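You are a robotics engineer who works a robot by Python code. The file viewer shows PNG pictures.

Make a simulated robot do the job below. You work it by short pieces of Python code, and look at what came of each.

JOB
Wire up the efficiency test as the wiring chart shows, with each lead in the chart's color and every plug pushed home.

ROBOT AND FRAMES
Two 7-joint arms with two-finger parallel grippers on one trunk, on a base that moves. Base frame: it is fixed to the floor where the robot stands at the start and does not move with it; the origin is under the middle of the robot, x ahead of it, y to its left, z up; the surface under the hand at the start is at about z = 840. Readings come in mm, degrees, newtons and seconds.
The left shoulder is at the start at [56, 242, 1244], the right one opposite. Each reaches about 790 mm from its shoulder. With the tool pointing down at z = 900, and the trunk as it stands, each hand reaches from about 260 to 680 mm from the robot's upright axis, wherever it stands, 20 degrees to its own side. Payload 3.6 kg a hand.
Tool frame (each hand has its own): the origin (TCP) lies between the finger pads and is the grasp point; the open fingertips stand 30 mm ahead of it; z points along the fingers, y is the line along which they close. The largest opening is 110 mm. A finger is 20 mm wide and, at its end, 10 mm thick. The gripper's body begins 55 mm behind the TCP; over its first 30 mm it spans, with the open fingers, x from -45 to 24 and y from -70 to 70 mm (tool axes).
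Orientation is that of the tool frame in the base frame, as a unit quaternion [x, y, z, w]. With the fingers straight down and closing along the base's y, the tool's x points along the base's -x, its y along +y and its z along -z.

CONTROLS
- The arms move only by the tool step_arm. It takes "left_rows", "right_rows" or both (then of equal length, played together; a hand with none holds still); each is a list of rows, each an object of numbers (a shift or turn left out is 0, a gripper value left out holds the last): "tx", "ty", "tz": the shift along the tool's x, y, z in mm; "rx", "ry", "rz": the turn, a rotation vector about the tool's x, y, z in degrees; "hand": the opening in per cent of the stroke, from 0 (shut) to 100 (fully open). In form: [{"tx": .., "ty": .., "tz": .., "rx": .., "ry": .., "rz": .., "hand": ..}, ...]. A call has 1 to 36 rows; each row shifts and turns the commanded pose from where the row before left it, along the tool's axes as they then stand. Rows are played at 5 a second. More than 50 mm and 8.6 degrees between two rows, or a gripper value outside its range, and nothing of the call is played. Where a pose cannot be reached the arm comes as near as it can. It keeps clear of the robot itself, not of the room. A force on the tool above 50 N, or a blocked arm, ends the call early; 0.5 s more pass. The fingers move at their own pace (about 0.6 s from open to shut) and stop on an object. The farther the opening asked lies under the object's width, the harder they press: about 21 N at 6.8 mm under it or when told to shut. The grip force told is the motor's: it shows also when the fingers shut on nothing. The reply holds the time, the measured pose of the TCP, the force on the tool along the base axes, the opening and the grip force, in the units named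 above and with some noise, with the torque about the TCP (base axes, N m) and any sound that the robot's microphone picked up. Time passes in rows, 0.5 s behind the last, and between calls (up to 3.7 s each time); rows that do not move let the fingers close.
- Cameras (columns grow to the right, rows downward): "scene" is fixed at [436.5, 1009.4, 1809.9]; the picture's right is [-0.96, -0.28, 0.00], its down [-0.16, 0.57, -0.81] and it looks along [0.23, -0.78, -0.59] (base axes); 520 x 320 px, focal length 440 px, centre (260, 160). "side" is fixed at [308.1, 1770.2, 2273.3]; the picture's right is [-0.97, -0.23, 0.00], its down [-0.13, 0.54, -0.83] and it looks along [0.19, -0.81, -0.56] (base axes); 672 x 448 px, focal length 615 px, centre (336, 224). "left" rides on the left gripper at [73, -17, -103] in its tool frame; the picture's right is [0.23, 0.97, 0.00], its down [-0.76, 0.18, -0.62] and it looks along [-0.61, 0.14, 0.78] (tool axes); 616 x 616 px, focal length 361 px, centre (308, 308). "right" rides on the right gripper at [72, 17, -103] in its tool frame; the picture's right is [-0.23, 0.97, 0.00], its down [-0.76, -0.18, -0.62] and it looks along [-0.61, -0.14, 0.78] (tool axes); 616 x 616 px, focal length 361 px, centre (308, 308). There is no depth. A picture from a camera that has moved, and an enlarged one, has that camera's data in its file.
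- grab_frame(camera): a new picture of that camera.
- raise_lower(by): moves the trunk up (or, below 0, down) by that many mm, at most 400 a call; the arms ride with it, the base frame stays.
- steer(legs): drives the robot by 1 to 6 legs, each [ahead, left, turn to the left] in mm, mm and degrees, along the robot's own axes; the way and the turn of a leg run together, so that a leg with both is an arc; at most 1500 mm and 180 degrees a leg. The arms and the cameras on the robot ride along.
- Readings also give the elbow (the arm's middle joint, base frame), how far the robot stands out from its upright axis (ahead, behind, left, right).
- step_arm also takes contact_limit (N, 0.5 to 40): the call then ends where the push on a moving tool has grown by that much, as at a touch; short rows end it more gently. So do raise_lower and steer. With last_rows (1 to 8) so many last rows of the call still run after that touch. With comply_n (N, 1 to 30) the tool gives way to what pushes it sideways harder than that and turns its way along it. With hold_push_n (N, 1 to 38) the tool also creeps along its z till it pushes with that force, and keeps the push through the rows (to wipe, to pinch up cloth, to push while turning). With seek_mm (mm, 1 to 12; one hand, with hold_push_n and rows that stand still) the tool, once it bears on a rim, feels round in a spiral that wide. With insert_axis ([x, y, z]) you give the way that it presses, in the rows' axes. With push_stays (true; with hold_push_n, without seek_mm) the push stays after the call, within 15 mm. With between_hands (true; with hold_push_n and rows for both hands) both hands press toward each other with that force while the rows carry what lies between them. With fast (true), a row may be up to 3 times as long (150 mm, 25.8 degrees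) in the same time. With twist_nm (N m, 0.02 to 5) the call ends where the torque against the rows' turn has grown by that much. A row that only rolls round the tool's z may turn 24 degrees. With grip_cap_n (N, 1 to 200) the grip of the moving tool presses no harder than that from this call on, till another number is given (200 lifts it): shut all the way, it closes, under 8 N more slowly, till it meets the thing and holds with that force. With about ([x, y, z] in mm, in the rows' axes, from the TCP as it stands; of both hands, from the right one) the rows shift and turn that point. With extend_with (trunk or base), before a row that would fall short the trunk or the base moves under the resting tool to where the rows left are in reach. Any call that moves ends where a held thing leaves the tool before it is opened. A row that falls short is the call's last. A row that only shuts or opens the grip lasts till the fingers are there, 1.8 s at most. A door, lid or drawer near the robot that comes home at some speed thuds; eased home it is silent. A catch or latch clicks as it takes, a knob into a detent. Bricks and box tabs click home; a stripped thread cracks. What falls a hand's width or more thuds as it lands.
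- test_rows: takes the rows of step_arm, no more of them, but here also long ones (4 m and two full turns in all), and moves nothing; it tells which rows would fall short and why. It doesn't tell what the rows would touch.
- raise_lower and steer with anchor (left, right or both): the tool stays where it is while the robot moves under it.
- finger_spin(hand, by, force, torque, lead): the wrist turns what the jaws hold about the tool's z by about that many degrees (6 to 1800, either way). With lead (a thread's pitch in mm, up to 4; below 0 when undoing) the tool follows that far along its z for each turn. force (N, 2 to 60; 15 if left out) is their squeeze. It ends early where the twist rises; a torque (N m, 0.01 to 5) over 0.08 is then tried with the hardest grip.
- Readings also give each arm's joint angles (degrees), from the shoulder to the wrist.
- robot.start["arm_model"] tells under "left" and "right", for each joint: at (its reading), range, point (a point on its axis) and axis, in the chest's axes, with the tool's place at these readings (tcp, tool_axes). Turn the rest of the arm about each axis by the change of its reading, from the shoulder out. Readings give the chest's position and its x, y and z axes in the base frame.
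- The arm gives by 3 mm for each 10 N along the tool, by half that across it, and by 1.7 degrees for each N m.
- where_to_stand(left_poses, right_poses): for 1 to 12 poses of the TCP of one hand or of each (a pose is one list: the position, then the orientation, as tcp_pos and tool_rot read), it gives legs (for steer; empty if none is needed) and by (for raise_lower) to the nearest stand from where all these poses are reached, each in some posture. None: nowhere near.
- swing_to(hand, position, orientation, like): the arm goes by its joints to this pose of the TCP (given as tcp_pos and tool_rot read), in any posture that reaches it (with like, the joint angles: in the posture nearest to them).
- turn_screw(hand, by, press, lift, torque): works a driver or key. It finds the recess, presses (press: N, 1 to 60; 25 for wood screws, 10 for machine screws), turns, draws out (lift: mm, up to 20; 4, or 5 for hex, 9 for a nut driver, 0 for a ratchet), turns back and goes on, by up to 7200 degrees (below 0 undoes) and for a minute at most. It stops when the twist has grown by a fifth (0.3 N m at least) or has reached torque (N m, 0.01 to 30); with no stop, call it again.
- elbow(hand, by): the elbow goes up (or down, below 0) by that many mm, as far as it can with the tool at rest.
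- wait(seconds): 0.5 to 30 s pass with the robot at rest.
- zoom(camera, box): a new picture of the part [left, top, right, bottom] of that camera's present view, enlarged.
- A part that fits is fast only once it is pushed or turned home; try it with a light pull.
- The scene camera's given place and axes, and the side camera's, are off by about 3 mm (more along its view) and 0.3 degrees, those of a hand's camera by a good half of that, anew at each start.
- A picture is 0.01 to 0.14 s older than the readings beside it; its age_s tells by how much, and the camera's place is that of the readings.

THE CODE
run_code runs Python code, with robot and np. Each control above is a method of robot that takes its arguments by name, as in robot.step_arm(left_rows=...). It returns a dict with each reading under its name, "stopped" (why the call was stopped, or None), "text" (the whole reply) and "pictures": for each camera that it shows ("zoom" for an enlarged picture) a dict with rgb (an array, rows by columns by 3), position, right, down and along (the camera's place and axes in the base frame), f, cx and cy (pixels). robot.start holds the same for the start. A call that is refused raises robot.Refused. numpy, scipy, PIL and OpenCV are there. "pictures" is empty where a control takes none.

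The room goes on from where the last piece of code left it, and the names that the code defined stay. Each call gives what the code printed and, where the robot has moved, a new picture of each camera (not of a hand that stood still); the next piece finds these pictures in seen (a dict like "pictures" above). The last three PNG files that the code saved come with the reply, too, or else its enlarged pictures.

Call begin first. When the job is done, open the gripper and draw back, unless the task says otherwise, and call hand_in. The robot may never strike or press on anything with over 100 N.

Request:
begin()

```text
The code runs in /workdir/runs/start0.
time_s: 0.0
left_tcp_pos: [436.6, 107.5, 1276.1]
left_tool_rot: [0.001, 1.0, 0.0, -0.001]
left_contact_force: [0.1, 0.1, 0.0]
left_moment: [0.01, 0.01, 0.02]
left_finger_gap: 110.2
left_gripper_force: 0.0
left_joint angles: [133.3, 26.1, -100.4, 91.4, 163.8, -118.7, 104.2]
left_elbow: [293.5, 351.5, 1419.5]
right_tcp_pos: [314.6, -264.9, 1203.1]
right_tool_rot: [0.001, 1.0, 0.0, 0.001]
right_contact_force: [0.6, 0.0, 0.6]
right_moment: [0.0, 0.02, 0.01]
right_finger_gap: 110.0
right_gripper_force: 0.0
right_joint angles: [123.5, 65.9, -87.5, 131.5, 163.9, -129.0, 115.4]
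right_elbow: [191.8, -514.3, 1316.0]
trunk travel left (down, up): [-360.0, 404.0]
robot x, y, heading: [2.5, -0.8, -0.1]
stands out: [493.0, 270.0, 422.0, 577.0]
chest position: [37.1, -0.6, 1247.2]
chest axes: [[0.995, 0.0, -0.0998], [0.0, 1.0, 0.0001], [0.0998, -0.0001, 0.995]]
at 0 s; pictures: scene, right, left, side
```

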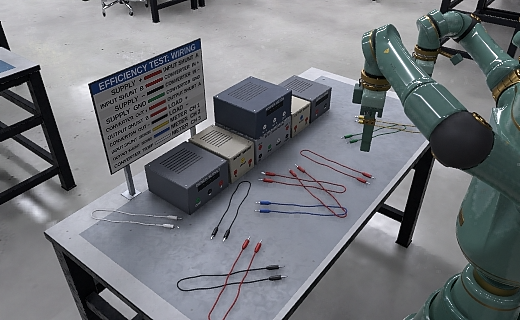

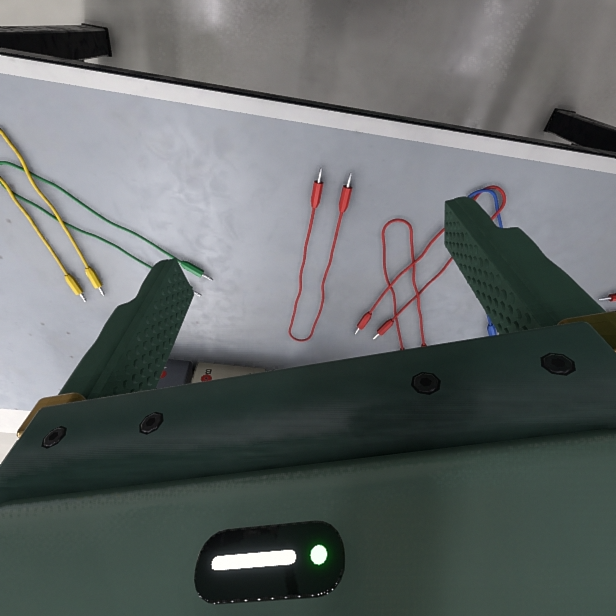

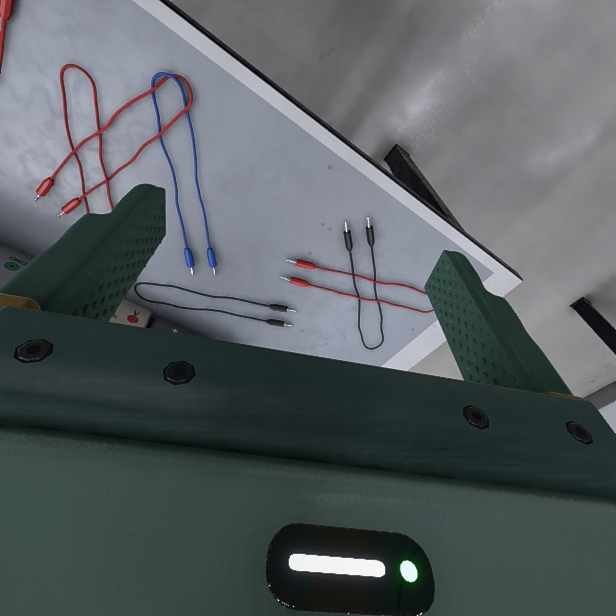

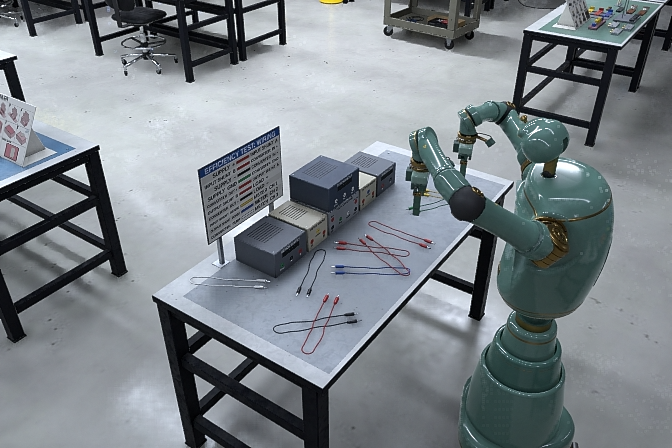

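```python
r=robot.zoom(camera="scene",box=[80,30,220,180])
r=robot.zoom(camera="side",box=[190,115,300,255])
r=robot.zoom(camera="scene",box=[135,65,345,225])
print(r['text'])
print(robot.start.keys())
print(robot.start['arm_model'])
```

```text
2.00 times; it has an f, cx and cy of its own
dict_keys(['stopped', 'text', 'time_s', 'left_tcp_pos', 'left_tool_rot', 'left_contact_force', 'left_moment', 'left_finger_gap', 'left_gripper_force', 'left_joint angles', 'left_elbow', 'right_tcp_pos', 'right_tool_rot', 'right_contact_force', 'right_moment', 'right_finger_gap', 'right_gripper_force', 'right_joint angles', 'right_elbow', 'trunk travel left (down, up)', 'robot x, y, heading', 'stands out', 'chest position', 'chest axes', 'pictures', 'arm_model'])
{'left': {'at': [133.35, 26.14, -100.38, 91.37, 163.83, -118.66, 104.16], 'range': [[-66.0, 170.0], [-23.0, 147.0], [-147.0, 147.0], [2.0, 144.0], [-164.0, 164.0], [-164.0, 164.0], [-172.0, 172.0]], 'point': [[19.4, 173.8, 0.2], [19.4, 241.8, 0.2], [80.5, 283.1, 57.9], [235.8, 353.5, 197.4], [294.1, 283.5, 229.5], [377.0, 108.5, 259.3], [382.4, 108.5, 204.5]], 'axis': [[0.0, -1.0, 0.0001], [-0.6868, 0.0001, 0.7269], [-0.6526, -0.4406, -0.6165], [0.6178, 0.1617, -0.7695], [-0.423, 0.8933, -0.152], [-0.8853, 0.2112, 0.4143], [-0.0993, -0.0003, 0.9951]], 'slides': [False, False, False, False, False, False, False], 'tcp': [395.9, 108.6, 70.2], 'tool_axes': [[-0.9951, -0.0007, -0.0993], [-0.0007, 1.0, 0.0002], [0.0993, 0.0003, -0.9951]]}, 'right': {'at': [123.53, 65.93, -87.51, 131.49, 163.86, -129.04, 115.39], 'range': [[-66.0, 170.0], [-23.0, 147.0], [-147.0, 147.0], [2.0, 144.0], [-164.0, 164.0], [-164.0, 164.0], [-172.0, 172.0]], 'point': [[19.4, -173.6, 0.2], [19.4, -241.6, 0.2], [51.2, -327.1, 21.4], [146.9, -514.6, 86.4], [198.6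, -442.8, 125.3], [262.6, -264.6, 175.3], [268.0, -264.6, 120.6]], 'axis': [[0.0, -1.0, 0.0001], [0.5528, -0.0001, -0.8333], [0.3398, -0.913, 0.2255], [-0.5853, -0.0176, 0.8106], [0.3264, 0.9101, 0.2554], [0.8288, 0.3702, -0.4197], [0.0999, -0.0006, -0.995]], 'slides': [False, False, False, False, False, False, False], 'tcp': [281.5, -264.7, -13.8], 'tool_axes': [[-0.995, 0.001, -0.0999], [0.0011, 1.0, -0.0005], [0.0999, -0.0006, -0.995]]}}
at 0 s; pictures: 002_zoom.png, 003_zoom.png, 004_zoom.png
```

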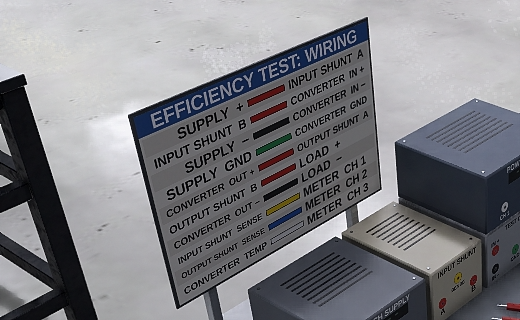

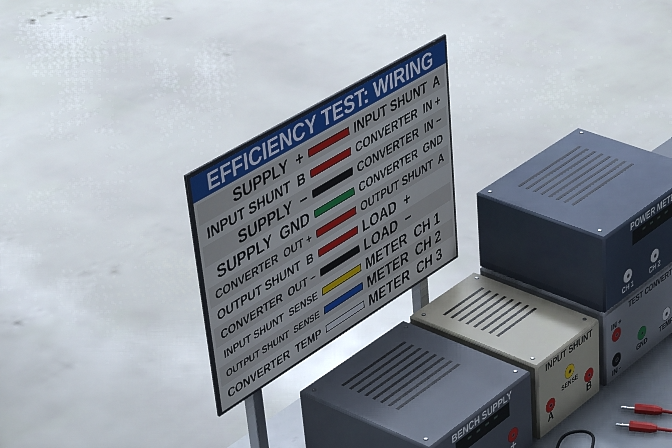

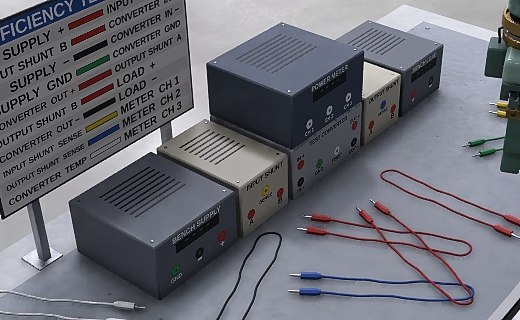

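```python
r=robot.zoom(camera="side",box=[200,135,290,245])
r=robot.zoom(camera="side",box=[260,170,400,280])
r=robot.zoom(camera="side",box=[170,140,520,400])
print(r['pictures']['zoom'].keys())
```

```text
dict_keys(['position', 'right', 'down', 'along', 'f', 'cx', 'cy', 'age_s', 'rgb'])
at 0 s; pictures: 005_zoom.png, 006_zoom.png, 007_zoom.png
```

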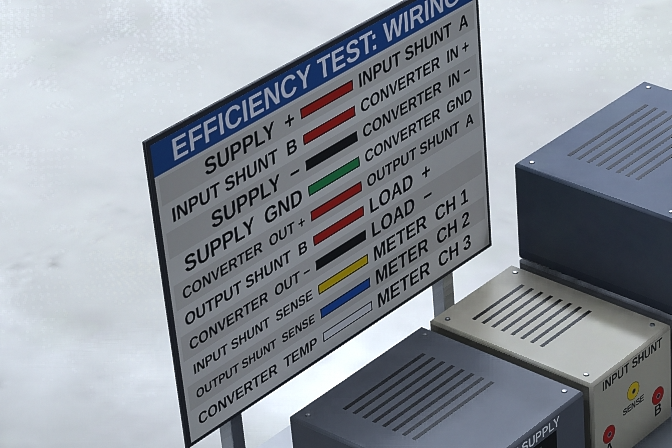

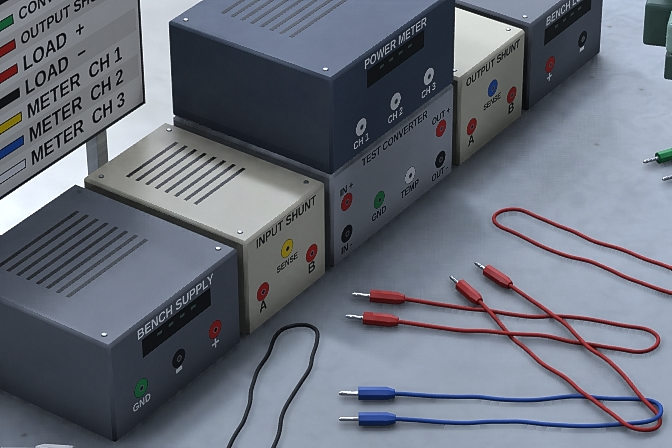

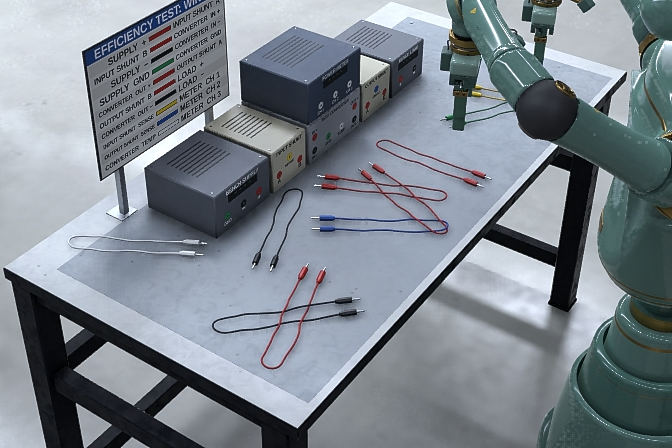

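```python
import numpy as np, cv2
from PIL import Image, ImageDraw
from scipy.spatial.transform import Rotation as Rot
np.set_printoptions(precision=1,suppress=True,linewidth=160)
def camR(p): return np.array([p['right'],p['down'],p['along']],float)
def ray(p,u,v):
    d=np.array([(u-p['cx'])/p['f'],(v-p['cy'])/p['f'],1.0])@camR(p); return np.array(p['position'],float),d/np.linalg.norm(d)
def onz(p,u,v,z):
    o,d=ray(p,u,v); return o+d*(z-o[2])/d[2]
def onplane(p,u,v,P0,n):
    o,d=ray(p,u,v); return o+d*(np.dot(np.array(P0)-o,n))/np.dot(d,n)
def proj(p,X):
    X=np.asarray(X,float); c=(X-np.array(p['position']))@camR(p).T
    return np.stack([p['cx']+p['f']*c[...,0]/c[...,2],p['cy']+p['f']*c[...,1]/c[...,2]],-1)
def tri(obs):
    A=np.zeros((3,3));b=np.zeros(3);rs=[]
    for p,u,v in obs:
        o,d=ray(p,u,v);M=np.eye(3)-np.outer(d,d);A+=M;b+=M@o;rs.append((o,M))
    X=np.linalg.solve(A,b); return X,[round(float(np.linalg.norm(M@(X-o))),1) for o,M in rs]
def save(img,name): Image.fromarray(np.ascontiguousarray(img).astype(np.uint8)).save(name)
def warp(p,O,eu,ev,W,H,s):
    # image pixel (i,j) -> O+eu*i/s+ev*j/s
    ii,jj=np.meshgrid(np.arange(W),np.arange(H))
    X=np.array(O,float)+ii[...,None]/s*np.array(eu,float)+jj[...,None]/s*np.array(ev,float)
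    uv=proj(p,X).astype(np.float32)
    return cv2.remap(np.asarray(p['rgb']),uv[...,0]-0.5,uv[...,1]-0.5,cv2.INTER_CUBIC)
for k,p in robot.start['pictures'].items(): print(k,{a:b for a,b in p.items() if a!='rgb'})
zs=robot.zoom(camera="side",box=[150,130,530,400])['pictures']['zoom']
print({a:b for a,b in zs.items() if a!='rgb'})
im=warp(zs,[1100,900,840],[0,-1,0],[-1,0,0],1190,700,0.7)
im=Image.fromarray(im);d=ImageDraw.Draw(im)
for y in range(-800,901,100): d.line([((900-y)*.7,0),((900-y)*.7,700)],fill=(255,255,0),width=1);d.text(((900-y)*.7+2,2),str(y),fill=(255,255,0))
for x in range(100,1101,100): d.line([(0,(1100-x)*.7),(1190,(1100-x)*.7)],fill=(255,255,0),width=1);d.text((2,(1100-x)*.7+2),str(x),fill=(255,255,0))
im.save('top.png')
```

```text
scene {'position': array([ 436.5, 1009.4, 1809.9]), 'right': array([-1. , -0.3,  0. ]), 'down': array([-0.2,  0.6, -0.8]), 'along': array([ 0.2, -0.8, -0.6]), 'f': 439.6, 'cx': 260.0, 'cy': 160.0, 'age_s': 0.106}
right {'position': array([ 243.1, -246.9, 1306.1]), 'right': array([ 0.2,  1. , -0. ]), 'down': array([ 0.8, -0.2,  0.6]), 'along': array([ 0.6, -0.1, -0.8]), 'f': 360.6, 'cx': 308.0, 'cy': 308.0, 'age_s': 0.086}
left {'position': array([ 366. ,   91.8, 1379.2]), 'right': array([-0.2,  1. ,  0. ]), 'down': array([0.8, 0.2, 0.6]), 'along': array([ 0.6,  0.1, -0.8]), 'f': 360.6, 'cx': 308.0, 'cy': 308.0, 'age_s': 0.087}
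side {'position': array([ 308.1, 1770.2, 2273.3]), 'right': array([-1. , -0.2,  0. ]), 'down': array([-0.1,  0.5, -0.8]), 'along': array([ 0.2, -0.8, -0.6]), 'f': 615.4, 'cx': 336.0, 'cy': 224.0, 'age_s': 0.086}
{'position': array([ 308.1, 1770.2, 2273.3]), 'right': array([-1. , -0.2,  0. ]), 'down': array([-0.1,  0.5, -0.8]), 'along': array([ 0.2, -0.8, -0.6]), 'f': 1021.2, 'cx': 329.4, 'cy': 156.0, 'age_s': 0.086}
at 0 s; pictures: top.png
```

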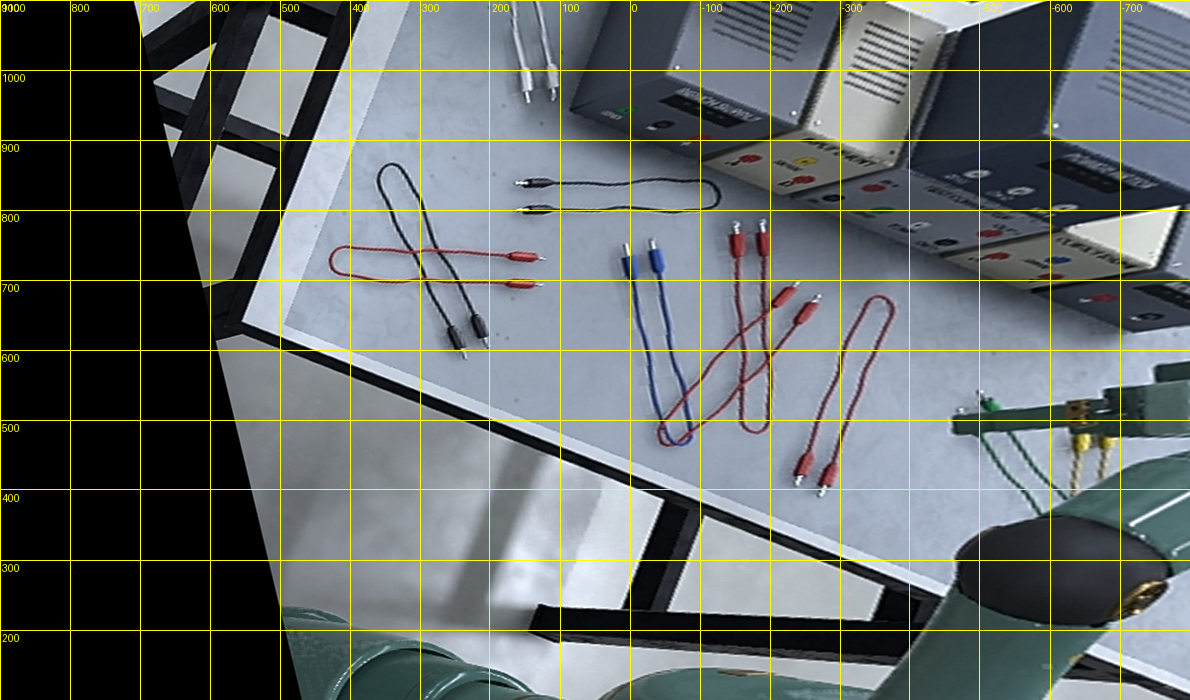

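```python
z1=robot.zoom(camera="side",box=[400,230,640,448])['pictures']['zoom']
zA=robot.zoom(camera="side",box=[275,175,405,270])['pictures']['zoom']
zB=robot.zoom(camera="scene",box=[185,85,335,210])['pictures']['zoom']
```

```text
at 0 s; pictures: 009_zoom.png, 010_zoom.png, 011_zoom.png
```

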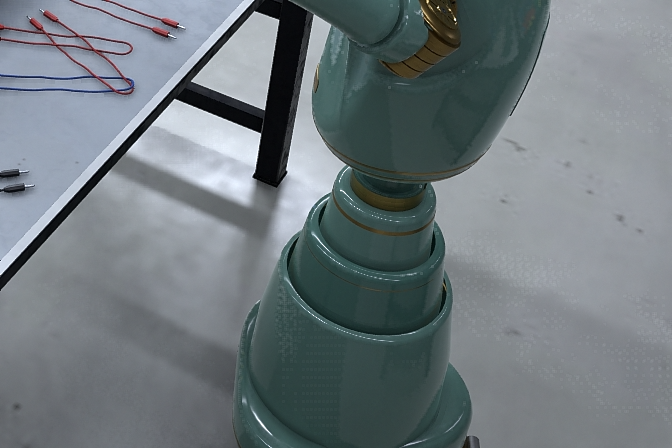

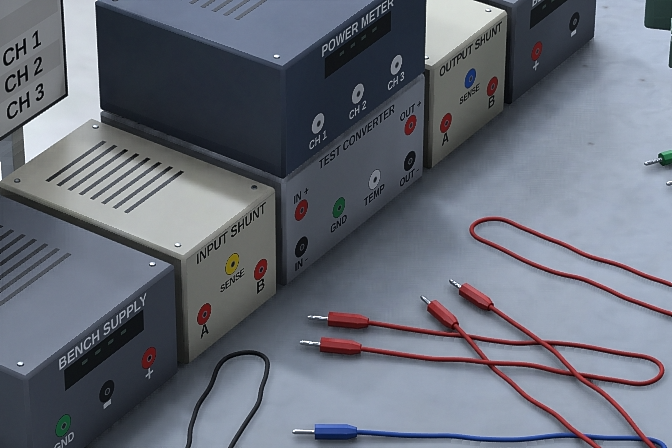

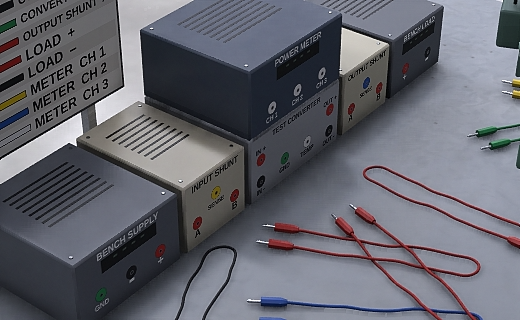

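```python
pts=[onz(zA,188,364,840),onz(zA,275,293,840),onz(zA,286,285,840),onz(zA,422,174,840),onz(zA,431,168,840),onz(zA,504,108,840),onz(zA,594,34,840)]
pts=np.array(pts);print(pts)
c=pts.mean(0);u,s,vt=np.linalg.svd(pts-c);eb=vt[0]*np.sign(vt[0][1]);ea=np.array([eb[1],-eb[0],0]);ez=np.array([0,0,1.])
print(ea*1000,np.degrees(np.arctan2(ea[1],ea[0])),pts@ea)
J={'SG':(64,425),'S-':(107,391),'S+':(150,357),'IA':(205,314),'IS':(233,263),'IB':(261,270),'IN+':(301,210),'IN-':(302,245),'CG':(339,207),'CT':(375,179),'OUT+':(410,124),'OUT-':(409,160),'CH1':(318,123),'CH2':(358,93),'CH3':(397,64),'OA':(446,122),'OS':(470,78),'OB':(492,86),'L+':(537,50),'L-':(574,21)}
for k,(u,v) in J.items():
    X=onplane(zA,u,v,c,ea);print(k,X,np.array([X@ea,X@eb,X[2]]))
for q in [(0,262),(250,2)]: X=onz(z1,*q,840);print(X,X@ea,X@eb)
print(tri([(zA,150,357),(zB,160,250)]),tri([(zA,410,124),(zB,330,109)]),tri([(zA,188,364),(zB,185,252)]))
```

```text
[[ 867.9  -98.7  840. ]
 [ 822.8 -215.6  840. ]
 [ 816.5 -229.6  840. ]
 [ 738.5 -431.7  840. ]
 [ 732.6 -443.6  840. ]
 [ 686.6 -563.8  840. ]
 [ 625.5 -723.4  840. ]]
[ 932.1 -362.2    0. ] -21.23533933517555 [844.7 845.  844.2 844.7 843.5 844.2 845.1]
SG [926.1  51.7 878. ] [844.5 383.6 878. ]
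S- [906.3   0.8 877.8] [844.5 329.  877.8]
S+ [885.9 -51.8 877.5] [844.5 272.6 877.5]
IA [ 858.7 -121.7  876.7] [844.5 197.6 876.7]
IS [ 844.1 -159.2  905.4] [844.5 157.4 905.4]
IB [ 829.8 -196.1  876. ] [844.5 117.8 876. ]
IN+ [ 808.3 -251.4  904.9] [844.5  58.4 904.9]
IN- [ 807.8 -252.7  868. ] [844.5  57.1 868. ]
CG [ 787.3 -305.5  876.8] [844.5   0.4 876.8]
CT [ 766.7 -358.4  876. ] [844.5 -56.4 876. ]
OUT+ [ 746.5 -410.6  905.3] [ 844.5 -112.3  905.3]
OUT- [ 746.6 -410.2  867.2] [ 844.5 -111.9  867.2]
CH1 [ 799.  -275.3  979.6] [844.5  32.8 979.6]
CH2 [ 777.  -331.9  979.4] [844.5 -27.9 979.4]
CH3 [ 754.9 -388.9  978.9] [844.5 -89.1 978.9]
OA [ 724.3 -467.7  876.4] [ 844.5 -173.6  876.4]
OS [ 709.9 -504.7  904. ] [ 844.5 -213.4  904. ]
OB [ 695.3 -542.2  875.7] [ 844.5 -253.5  875.7]
L+ [ 665.8 -618.1  875.8] [ 844.5 -334.9  875.8]
L- [ 640.6 -682.9  875.2] [ 844.5 -404.5  875.2]
[604.3 415.9 840. ] 412.650567685276 606.5459895644678
[ 273.9 -393.3  840. ] 397.7026746532645 -267.38004265787777
(array([900.4, -98.1, 841.7]), [0.3, 0.3]) (array([  868.3, -1017.9,   523.6]), [0.6, 0.6]) (array([ 882.8, -147.7,  802.7]), [0.4, 0.4])
at 0 s; pictures: none, as the robot has not moved
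```

```python
Jrough={}
for k,(u,v) in J.items():
    X=onplane(zA,u,v,c,ea);Jrough[k]=np.array([X@ea,X@eb,X[2]])
B=np.array([ea,eb,ez]).T   # bench->base
def W(p): return B@np.asarray(p,float)
def Bn(p): return np.asarray(p,float)@B
AM=robot.start['arm_model']
S=robot.start
def upd(r):
    global S
    S=r; return r
def pose(h,r=None):
    r=r or S
    return np.array(r[h+'_tcp_pos'],float),Rot.from_quat(r[h+'_tool_rot']).as_matrix()
def chest(r=None):
    r=r or S
    A=np.array(r['chest axes']).T;u,_,vt=np.linalg.svd(A)
    return np.array(r['chest position'],float),u@vt
def fk(h,q,full=False):
    m=AM[h];R=np.eye(3);t=np.zeros(3);P=[];A=[]
    for i in range(7):
        a=np.array(m['axis'][i]);a=a/np.linalg.norm(a);p=np.array(m['point'][i])
        P.append(R@p+t);A.append(R@a)
        Ri=Rot.from_rotvec(a*np.radians(q[i]-m['at'][i])).as_matrix()
        t=t+R@(p-Ri@p);R=R@Ri
    T=np.array(m['tool_axes']).T
    out=(R@np.array(m['tcp'])+t,R@T)
    return out+(np.array(P),np.array(A)) if full else out
def ik(h,p,R,q0,ch=None,iters=150):
    cp,cR=ch or chest()
    p=cR.T@(p-cp);R=cR.T@R;q=np.array(q0,float);rg=np.array(AM[h]['range'])
    mid=rg.mean(1);half=(rg[:,1]-rg[:,0])/2
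    for it in range(iters):
        x,Rr,P,A=fk(h,q,True)
        e=np.r_[(p-x)/300,Rot.from_matrix(R@Rr.T).as_rotvec()]
        Jc=np.r_[np.cross(A,x-P).T/300,A.T]
        Jp=Jc.T@np.linalg.inv(Jc@Jc.T+1e-3*np.eye(6))
        g=-((q-mid)/half)**7*0.1
        dq=Jp@e+((np.eye(7)-Jp@Jc)@g if it<iters-15 else 0)
        n=np.abs(dq).max()
        if n>0.3:dq*=0.3/n
        q=np.clip(q+np.degrees(dq),rg[:,0],rg[:,1])
    x,Rr,P,A=fk(h,q,True)
    return q,np.linalg.norm(p-x),np.degrees(np.linalg.norm(Rot.from_matrix(R@Rr.T).as_rotvec())),np.minimum(q-rg[:,0],rg[:,1]-q).min(),cR@P[3]+cp
for h in('left','right'):
    x,R=fk(h,S[h+'_joint angles']);cp,cR=chest();print(cR@x+cp,S[h+'_tcp_pos'])
r=robot.zoom(camera="scene",box=[335,50,415,160])
r=robot.zoom(camera="side",box=[395,120,505,220])
```

```text
[ 438.  108. 1277.] [436.6, 107.5, 1276.1]
[ 315.6 -265.  1205.2] [314.6, -264.9, 1203.1]
at 0 s; pictures: 012_zoom.png, 013_zoom.png
```

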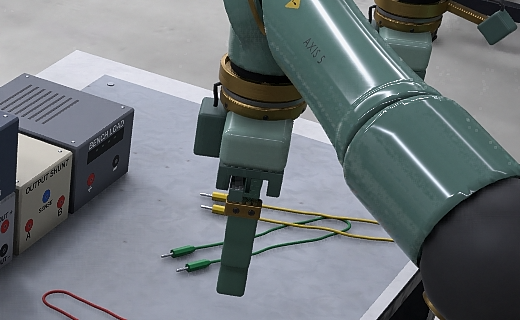

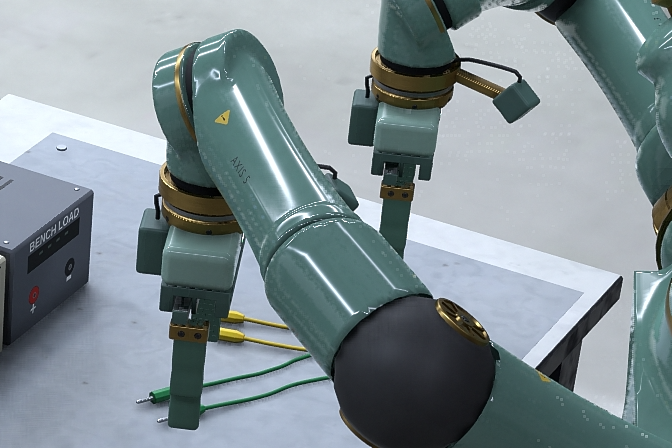

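```python
def Rg(psi,phi=45,roll=0):
    # tool frame for plug heading psi (bench deg), tool axis phi below horizontal
    d=W([np.cos(np.radians(psi)),np.sin(np.radians(psi)),0]);f=np.radians(phi)
    z=d*np.cos(f)-ez*np.sin(f);x=d*np.sin(f)+ez*np.cos(f)
    return np.array([x,np.cross(z,x),z]).T
rng=np.random.default_rng(0)
def sols(h,p,R,ch=None,n=12,q0=None):
    rg=np.array(AM[h]['range']);out=[]
    for i in range(n):
        q=rng.uniform(rg[:,0],rg[:,1])*0.7 if (i or q0 is None) else q0
        q,e,a,m,el=ik(h,p,R,q,ch,80)
        if e<2 and a<1: out.append((m,q,el))
    return sorted(out,key=lambda t:-t[0])
def chest_at(a,b,dz=0,hd=0):
    cp,cR=chest(robot.start);Rz=Rot.from_euler('z',np.degrees(np.arctan2(ea[1],ea[0]))+hd,degrees=True).as_matrix()
    return W([a,b,0])+Rz@cp+[0,0,dz],Rz@cR
for h,b in(('left',200),('left',0),('right',-200)):
  for a0 in (80,140):
    s=sols(h,W([810,b,890]),Rg(0),chest_at(a0,0,-60))
    print(h,b,a0,len(s))
    for m,q,el in s[:3]:print('   ',round(m),q,Bn(el))
print(robot.where_to_stand(left_poses=[list(W([810,200,890]))+list(Rot.from_matrix(Rg(0)).as_quat())],right_poses=[list(W([810,-200,890]))+list(Rot.from_matrix(Rg(0)).as_quat())]))
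```

```text
left 200 80 7
    44 [  82.6   20.7  -98.3   52.4   61.8  -45.  -112.5] [ 429.7  324.4 1112.8]
    42 [  70.2   19.3  -68.7   52.4   49.9  -55.2 -123.2] [ 414.8  318.9 1064.3]
    41 [  67.7   18.3  -62.5   52.4   47.2  -57.  -125.7] [ 411.6  314.6 1054.7]
left 200 140 5
    49 [  56.5   26.1  -54.    76.6   42.6  -71.1 -116.3] [ 432.6  357.  1015.2]
    47 [  53.8   24.1  -48.6   76.6   40.8  -72.7 -119.3] [ 428.   348.5 1003.7]
    12 [ 40.7 -10.8   6.7  76.6 147.9  77.4 -26.2] [396.2 186.3 950.4]
left 0 80 0
left 0 140 5
    23 [ 69.4  -0.4 -74.1  54.5  40.6 -72.8 -96.5] [ 479.6  210.8 1054.7]
    20 [  91.2   -3.1 -119.9   54.6 -142.4   55.5   72. ] [ 504.5  198.8 1146.8]
    20 [  91.4   -3.2 -120.2   54.6 -142.2   55.4   72.1] [ 504.5  198.5 1147.3]
right -200 80 6
    43 [  84.3   20.3 -102.5   52.4   63.3  -43.4 -110.9] [ 431.8 -323.6 1119.7]
    39 [  64.    15.9  -52.3   52.4   42.3  -59.8 -130. ] [ 406.5 -305.5 1039.6]
    29 [  87.    19.5 -109.    52.3 -135.2   40.7   50.1] [ 434.8 -320.6 1130.4]
right -200 140 6
    55 [  74.8   31.8  -86.1   76.6   50.3  -60.5 -100.2] [ 459.3 -381.8 1087.3]
    46 [  52.1   22.5  -45.1   76.6   39.5  -73.7 -121.3] [ 425.2 -342.5  996.2]
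    45 [  84.3   31.2 -102.    76.6   52.8  -54.3  -92.7] [ 471.3 -379.4 1123.8]
{'stopped': None, 'text': 'legs: [[225.0, -75.0, 0.0]]\nby: -100.0', 'legs': [[225.0, -75.0, 0.0]], 'by': -100.0, 'pictures': {}}
at 0 s; pictures: scene, side
```

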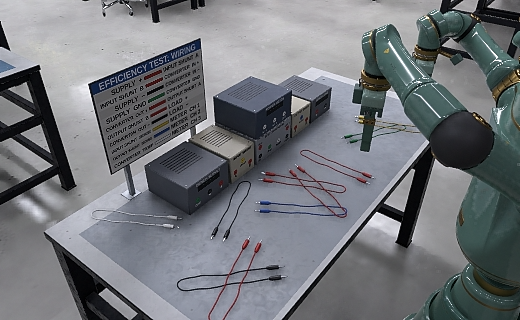

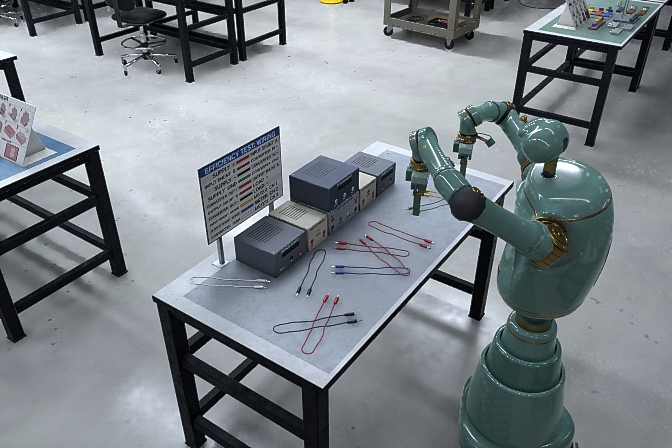

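```python
def brief(r=None):
    r=r or S
    print('t',r['time_s'],'stopped:',r['stopped'],'| base',Bn([*r['robot x, y, heading'][:2],0])[:2],round(r['robot x, y, heading'][2]+21.235,1),'chest',Bn(r['chest position']))
    for h in('left','right'):
        p,R=pose(h,r)
        print(' ',h,Bn(p),'F',Bn(r[h+'_contact_force']),'gap',r[h+'_finger_gap'],'g',r[h+'_gripper_force'],'q',np.array(r[h+'_joint angles']).round().astype(int).tolist())
r=upd(robot.steer(legs=[[0,0,-21.1],[150,0,0]]));print(r['text']);brief()
```

```text
time_s: 3.5
left_tcp_pos: [582.7, -107.7, 1276.2]
left_tool_rot: [0.181, 0.983, 0.0, 0.0]
left_contact_force: [-0.2, -0.4, -0.6]
left_moment: [-0.01, -0.02, -0.02]
left_finger_gap: 110.2
left_gripper_force: 0.1
left_joint angles: [133.4, 26.1, -100.4, 91.3, 163.9, -118.7, 104.1]
left_elbow: [536.2, 172.6, 1416.1]
right_tcp_pos: [335.3, -411.7, 1203.6]
right_tool_rot: [0.183, 0.983, 0.0, 0.0]
right_contact_force: [0.0, 0.2, 0.1]
right_moment: [0.0, -0.01, 0.0]
right_finger_gap: 110.0
right_gripper_force: 0.1
right_joint angles: [123.5, 65.9, -87.5, 131.5, 163.8, -129.0, 115.3]
right_elbow: [129.4, -602.3, 1316.2]
trunk travel left (down, up): [-360.0, 404.0]
robot x, y, heading: [135.5, -50.0, -21.0]
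stands out: [492.0, 325.0, 421.0, 577.0]
chest position: [169.3, -64.9, 1245.4]
chest axes: [[0.9295, -0.3551, -0.0991], [0.3569, 0.9341, 0.0], [0.0926, -0.0354, 0.9951]]
t 3.5 stopped: None | base [144.4   2.5] 0.2 chest [ 181.3    0.8 1245.4]
  left [ 582.1  110.7 1276.2] F [-0.  -0.4 -0.6] gap 110.2 g 0.1 q [133, 26, -100, 91, 164, -119, 104]
  right [ 461.7 -262.3 1203.6] F [-0.1  0.2  0.1] gap 110.0 g 0.1 q [124, 66, -88, 132, 164, -129, 115]
at 3 s; pictures: scene, right, left, side
```

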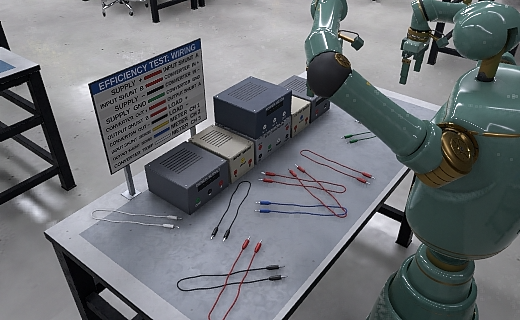

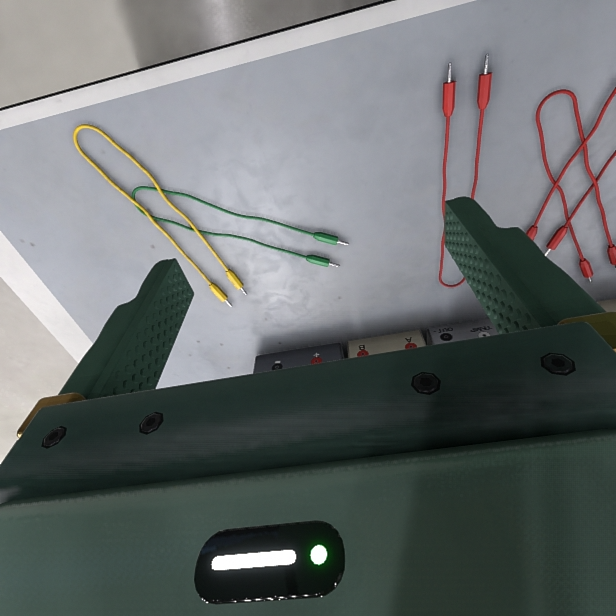

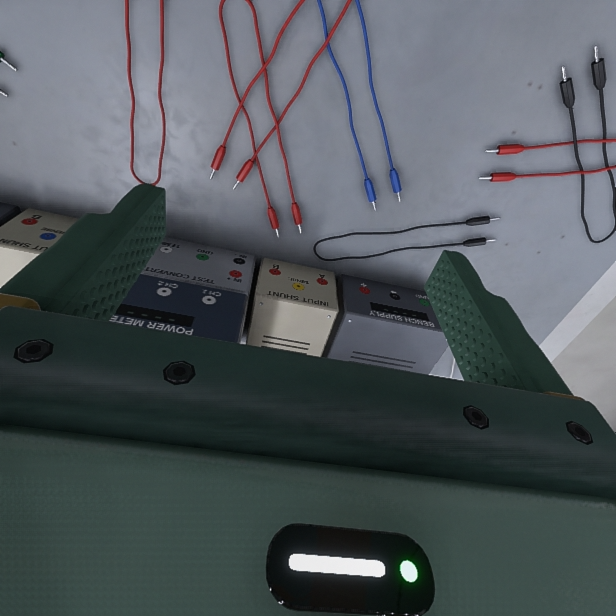

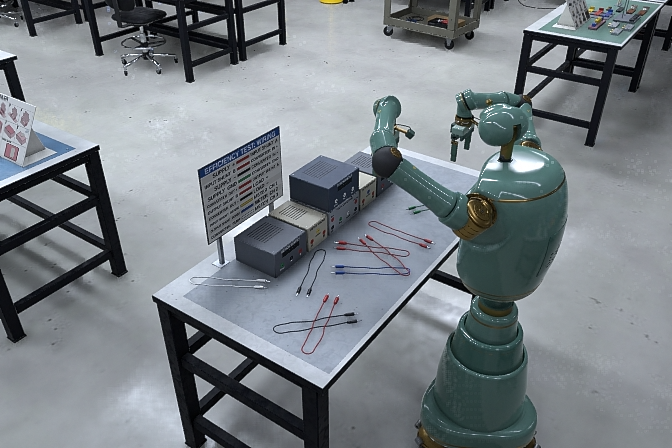

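```python
def quat(R): return [float(v) for v in Rot.from_matrix(R).as_quat()]
def swing(h,pb,R,like=None):
    kw={} if like is None else {'like':[float(v) for v in like]}
    return upd(robot.swing_to(hand=h,position=[float(v) for v in W(pb)],orientation=quat(R),**kw))
for h,sg in(('left',1),('right',-1)):
    pb=[650,230*sg,1130]
    s=sols(h,W(pb),Rg(0),q0=[75,32,-86,77,50,-60,-100])
    for m,q,el in s[:6]:print(h,round(m),q,Bn(el))
```

```text
left 16 [ 90.   56.9 -79.1 127.7  78.6 -97.4 -79.2] [ 392.   489.5 1230. ]
left 16 [ 88.8  56.7 -77.7 127.7  78.7 -98.1 -79.4] [ 392.2  489.1 1226.4]
left 16 [ 110.3   56.7 -102.6  127.7   76.8  -85.5  -76.3] [ 388.2  489.  1286.8]
left 16 [  55.5   42.5  -36.9  127.7   80.9 -125.1  -85.3] [ 398.2  441.5 1105.5]
left 16 [ 43.1  21.  -16.2 127.7 139.2 148.1 -33. ] [ 399.7  347.9 1027. ]
left 14 [-41.8 133.2  43.7 127.7  71.9 -64.5 -69.5] [ 380.6  457.3 1382.5]
right 16 [ 92.3  58.4 -81.8 128.4  78.5 -96.  -78.8] [ 391.6 -490.1 1236.9]
right 16 [ 89.9  58.2 -79.  128.4  78.7 -97.3 -79.2] [ 392.  -489.5 1230.3]
right 16 [  70.5   53.6  -56.2  128.4   80.1 -109.9  -81.9] [ 395.4 -476.5 1171.6]
right 16 [  67.6   52.4  -52.6  128.4   80.3 -112.2  -82.4] [ 396.  -472.5 1161. ]
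right 15 [-40.6 132.4  42.3 128.4  71.6 -64.3 -69.4] [ 380.7 -456.7 1383.7]
right 12 [ -37.8  134.7   38.6  128.4 -142.4   61.2   79. ] [ 379.7 -448.6 1396.6]
at 3 s; pictures: none, as the robot has not moved
```

```python
swing('left',[680,230,1130],Rg(0),[85,50,-78,118,72,-92,-82]);brief()
swing('right',[680,-230,1130],Rg(0),[85,50,-78,118,72,-92,-82]);brief()
```

```text
t 7.3 stopped: None | base [144.2   2.5] 0.2 chest [ 181.     0.8 1244.6]
  left [ 679.6  229.5 1128.1] F [ 0.5  0.2 -0.4] gap 110.2 g 0.0 q [88, 54, -77, 121, 77, -95, -84]
  right [ 462.7 -262.4 1203.4] F [-0.6  0.4 -0.4] gap 110.0 g 0.1 q [124, 66, -88, 131, 164, -128, 115]
t 11.1 stopped: None | base [144.2   2.5] 0.2 chest [ 181.4    0.6 1247.2]
  left [ 679.8  229.7 1128.6] F [ 0.8 -0.6  0.7] gap 110.2 g 0.0 q [87, 54, -76, 121, 77, -96, -84]
  right [ 681.6 -229.3 1129.6] F [0.5 0.3 0.7] gap 110.0 g 0.2 q [88, 55, -77, 122, 77, -95, -84]
at 11 s; pictures: scene, right, left, side
```

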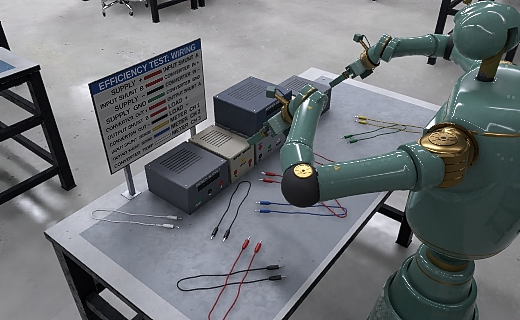

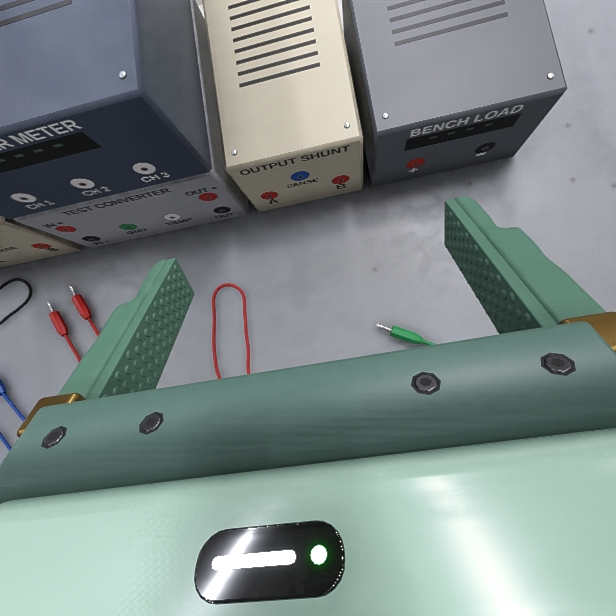

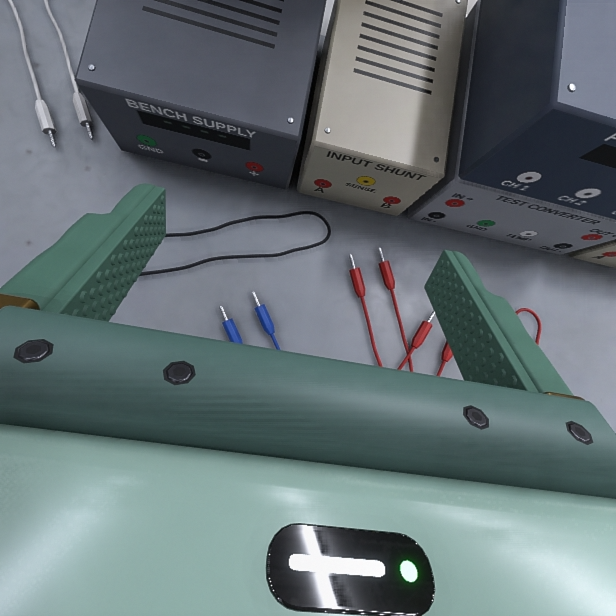

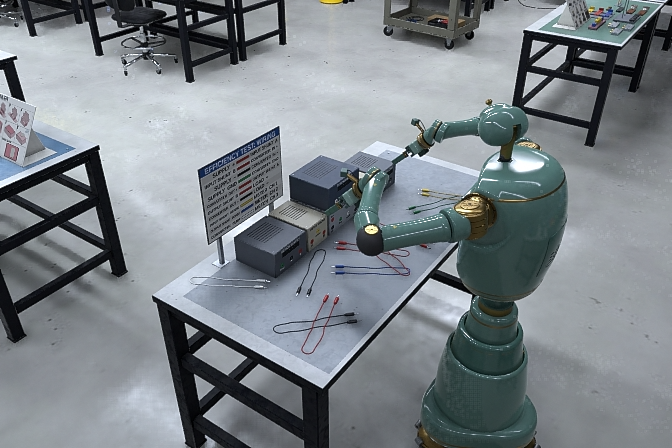

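```python
def mkrows(p0,R0,p1,R1,step=40,ang=7,n=None,hand=None):
    dp=p1-p0;rv=Rot.from_matrix(R0.T@R1).as_rotvec()
    n=n or max(1,int(np.ceil(np.linalg.norm(dp)/step)),int(np.ceil(np.degrees(np.linalg.norm(rv))/ang)))
    rows=[]
    for i in range(n):
        Ri=R0@Rot.from_rotvec(rv*i/n).as_matrix();t=Ri.T@dp/n;r=np.degrees(rv/n)
        row=dict(zip(('tx','ty','tz','rx','ry','rz'),[float(v) for v in (*t,*r)]))
        if hand is not None: row['hand']=float(hand)
        rows.append(row)
    return rows
def move(h,pb=None,R=None,step=40,ang=7,hand=None,check=True,settle=0,**kw):
    p0,R0=pose(h);p1=p0 if pb is None else W(pb);R1=R0 if R is None else R
    rows=mkrows(p0,R0,p1,R1,step,ang,hand=hand)+[{'tx':0.}]*settle
    while rows:
        part,rows=rows[:36],rows[36:]
        if check:
            t=robot.test_rows(**{h+'_rows':part})
            global lasttest;lasttest=t
            if 'short' in t['text'] and 'no row' not in t['text'].lower(): 
                print('TEST:',t['text']);raise RuntimeError('unreachable')
        r=upd(robot.step_arm(**{h+'_rows':part},**kw))
        if r['stopped']: print('STOPPED',r['stopped']);break
    return r
def err(h,pb,R):
    p,R0=pose(h);return Bn(p)-np.array(pb),np.degrees(Bn(Rot.from_matrix(R0@R.T).as_rotvec()))
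p0,R0=pose('left')
print(robot.test_rows(left_rows=mkrows(p0,R0,W([700,300,960]),Rg(0,25))))
print(robot.test_rows(left_rows=mkrows(p0,R0,W([1100,300,1160]),Rg(0,25))))
```

```text
{'stopped': None, 'text': 'every row is in reach', 'every row is in reach': '', 'pictures': {}}
{'stopped': None, 'text': 'left hand would fall short: row 8, 9, 10, 11 (row 8: the arm is stretched; short by 22.0 mm and 1.0 degrees; no clear posture reaches the last pose from here; it does with the base 200.0 mm ahead and 0.0 to the left; with extend_with the robot looks for a place from which the rows are in reach)', 'left hand would fall short': 'row 8, 9, 10, 11 (row 8: the arm is stretched; short by 22.0 mm and 1.0 degrees; no clear posture reaches the last pose from here; it does with the base 200.0 mm ahead and 0.0 to the left; with extend_with the robot looks for a place from which the rows are in reach)', 'pictures': {}}
at 11 s; pictures: scene, side
```

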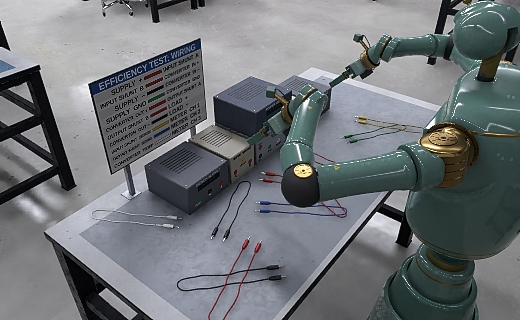

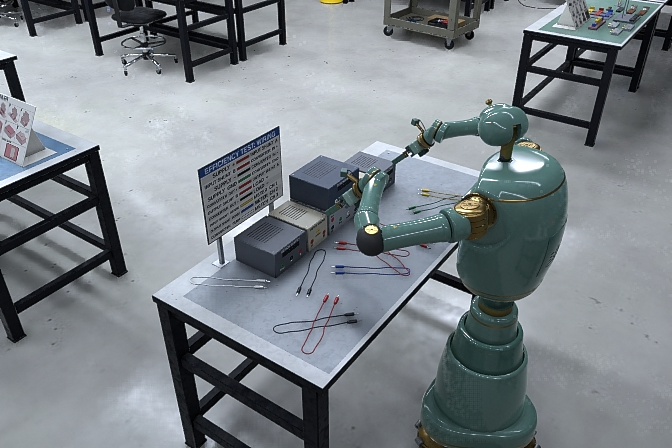

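```python
def zoomat(cam,u,v,half=52):
    W_,H_={'left':(616,616),'right':(616,616),'scene':(520,320),'side':(672,448)}[cam]
    hx=half;hy=half*H_/W_
    u=min(max(u,hx),W_-hx);v=min(max(v,hy),H_-hy)
    return robot.zoom(camera=cam,box=[int(round(u-hx)),int(round(v-hy)),int(round(u+hx)),int(round(v+hy))])['pictures']['zoom']
def grab(cam): return robot.grab_frame(camera=cam)['pictures'][cam]
upd(robot.raise_lower(by=-50));brief()
move('left',[740,230,950],Rg(0,25));brief();print(err('left',[740,230,950],Rg(0,25)),Bn(S['left_elbow']))
g=grab('left')
z1=zoomat('left',*proj(g,W(Jrough['IS'])),100)
z2=zoomat('left',*proj(g,W(Jrough['S+'])),52)
```

```text
t 12.3 stopped: None | base [144.2   2.5] 0.2 chest [ 194.5    0.9 1197.7]
  left [ 678.9  230.2 1081. ] F [-0.2  0.2  0.1] gap 110.2 g 0.0 q [84, 54, -69, 124, 78, -101, -83]
  right [ 679.8 -228.9 1080. ] F [ 0.3 -0.4  0.3] gap 110.0 g 0.1 q [84, 55, -69, 125, 78, -101, -83]
t 13.6 stopped: None | base [144.2   2.5] 0.2 chest [ 195.2    1.1 1197.6]
  left [740.2 228.8 950.5] F [-0.4  0.  -0.4] gap 110.2 g 0.0 q [61, 49, -75, 110, 19, -71, -80]
  right [ 680.3 -228.9 1079.8] F [ 0.6 -0.1  0. ] gap 110.0 g 0.0 q [84, 55, -69, 125, 78, -101, -83]
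(array([ 0.2, -1.2,  0.5]), array([ 0.4, -0.2,  0.1])) [ 398.9  459.3 1061.9]
at 14 s; pictures: scene, right, left, side, 028_zoom.png, 029_zoom.png
```

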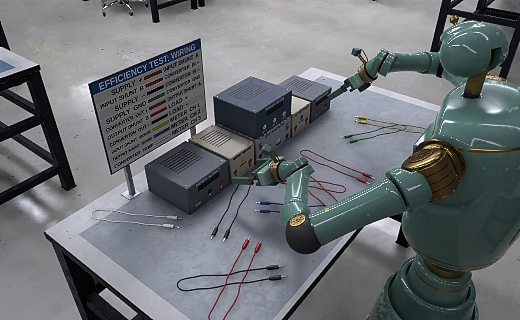

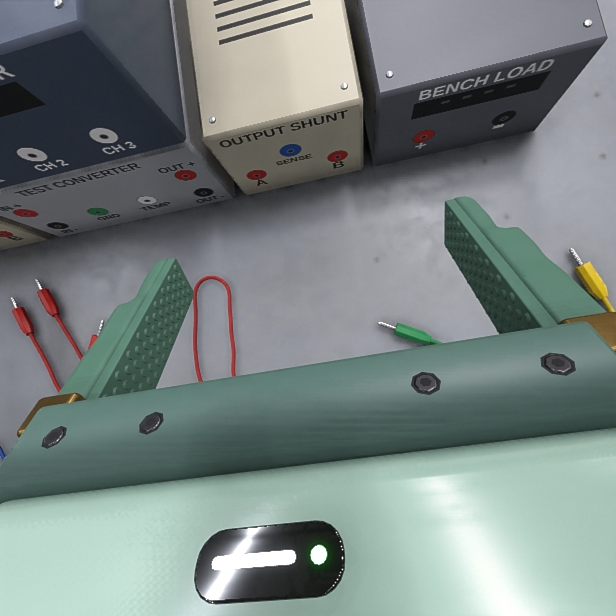

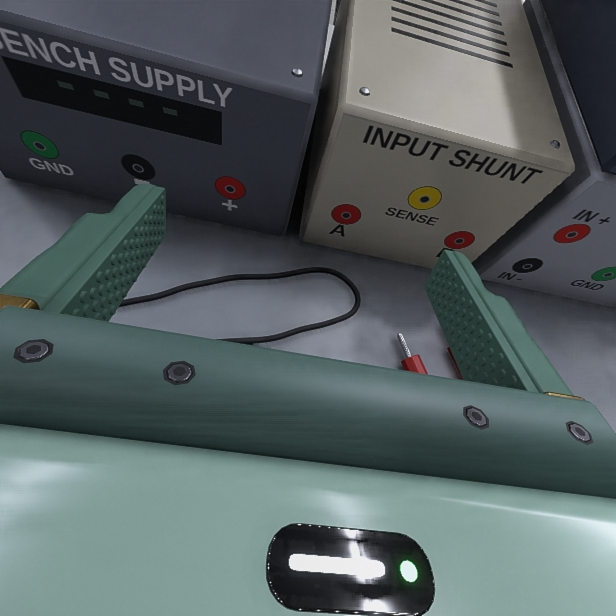

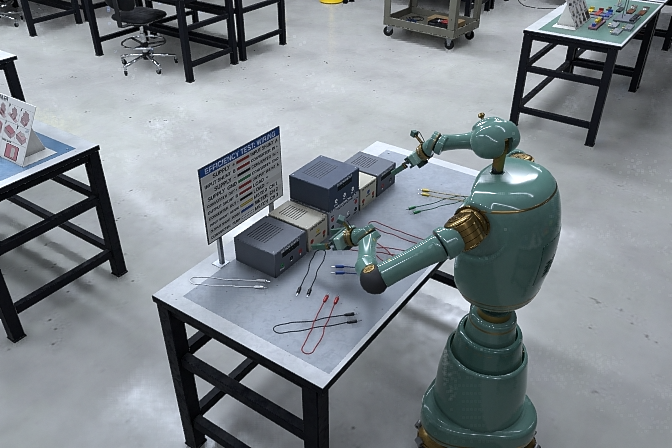

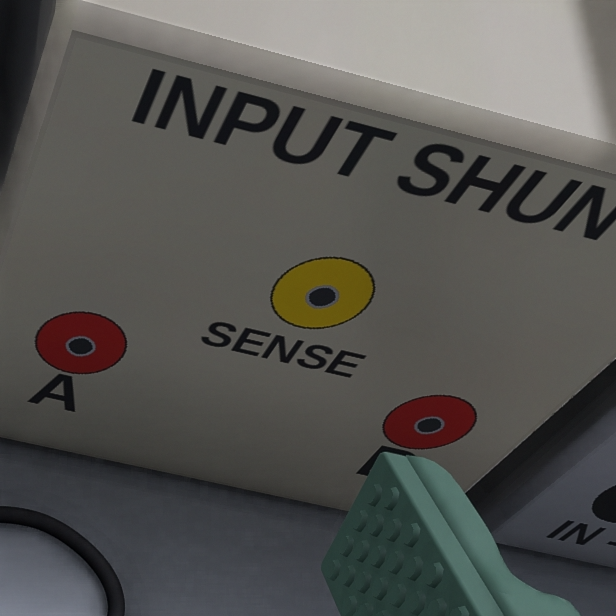

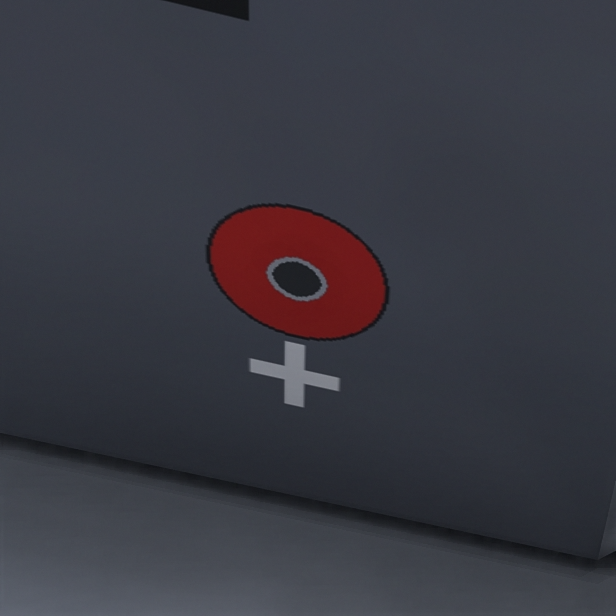

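```python
def rect_panel(p,cb,half=18,s=10):
    O=W([cb[0],cb[1]+half,cb[2]+half])
    return warp(p,O,-eb,-ez,2*half*s,2*half*s,s)
def find_jack(p,cb,half=18,s=10):
    im=rect_panel(p,cb,half,s).astype(np.float32)
    im=cv2.GaussianBlur(np.log(im+12),(0,0),1.2)
    gx=cv2.Sobel(im,cv2.CV_32F,1,0);gy=cv2.Sobel(im,cv2.CV_32F,0,1)
    n=int(10.2*s);yy,xx=np.mgrid[-n:n+1,-n:n+1].astype(np.float32);rr=np.hypot(xx,yy)+1e-6
    g=gx.mean(2),gy.mean(2)
    k=np.exp(-((rr-2.3*s)/(0.25*s))**2)
    sc=cv2.filter2D(np.tanh(g[0]*2),-1,k*xx/rr/k.sum())+cv2.filter2D(np.tanh(g[1]*2),-1,k*yy/rr/k.sum())
    m=int(5*s);sc[:m]=0;sc[-m:]=0;sc[:,:m]=0;sc[:,-m:]=0
    j,i=np.unravel_index(sc.argmax(),sc.shape)
    w=sc[j-3:j+4,i-3:i+4]-sc[j-3:j+4,i-3:i+4].min();w=w**3
    jj=j+(w.sum(1)*np.arange(-3,4)).sum()/w.sum();ii=i+(w.sum(0)*np.arange(-3,4)).sum()/w.sum()
    X=np.array([cb[0],cb[1]+half-ii/s,cb[2]+half-jj/s])
    vis=rect_panel(p,cb,half,s).copy();cv2.circle(vis,(int(round(ii)),int(round(jj))),int(4*s),(255,255,0),1)
    return X,float(sc.max()),vis
OBS=[]
def occluded(h,uv):
    u,v=uv
    if not(25<u<591 and 25<v<330): return True
    poly={'left':[(0,250),(60,205),(140,175),(175,180),(172,240),(125,310),(430,370),(418,280),(440,240),(475,245),(570,380),(616,400),(616,616),(0,616)],
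          'right':[(0,400),(60,380),(150,255),(180,250),(202,290),(165,375),(490,325),(438,245),(438,190),(475,190),(530,225),(616,320),(616,616),(0,616)]}[h]
    return cv2.pointPolygonTest(np.array(poly,np.float32),(float(u),float(v)),True)>-8
def survey(h,tag,keys=None):
    g=grab(h);out=[]
    for k in keys or Jrough:
        uv=proj(g,W(Jrough[k]))
        if occluded(h,uv):continue
        dist=np.linalg.norm(W(Jrough[k])-g['position'])
        if dist>380: continue
        z=zoomat(h,*uv,52)
        X,sc,vis=find_jack(z,Jrough[k])
        OBS.append(dict(h=h,k=k,tag=tag,uv=proj(z,W(X)),p={a:b for a,b in z.items() if a!='rgb'},sc=sc,tool=pose(h)))
        print(k,(X-Jrough[k])[1:],round(sc,2),end=' | ')
        vis=cv2.resize(vis,(120,120),interpolation=cv2.INTER_AREA);cv2.putText(vis,k,(2,12),0,0.4,(255,255,0));out.append(vis)
    print();return out
def sheet(ims,name,n=8):
    ims=list(ims)
    while len(ims)%n: ims.append(np.zeros_like(ims[0]))
    save(np.vstack([np.hstack(ims[i:i+n]) for i in range(0,len(ims),n)]),name)
o=survey('left','L0');o+=survey('right','R0');sheet(o,'j.png')
```

```text
SG [1.5 4.5] 0.9 | S+ [1.3 3.8] 0.89 | IA [-0.2  3.8] 0.85 | IS [-1.2  3.1] 0.84 | IN+ [-5.3  2.6] 0.8 | IN- [-3.7  0.7] 0.83 | 
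OUT+ [  7.9 -12. ] 0.79 | CH2 [11.  -7.3] 0.75 | CH3 [10.  -7.4] 0.76 | OS [  4.8 -12.2] 0.75 | OB [ 9.2 -7.1] 0.21 |
at 14 s; pictures: j.png
```

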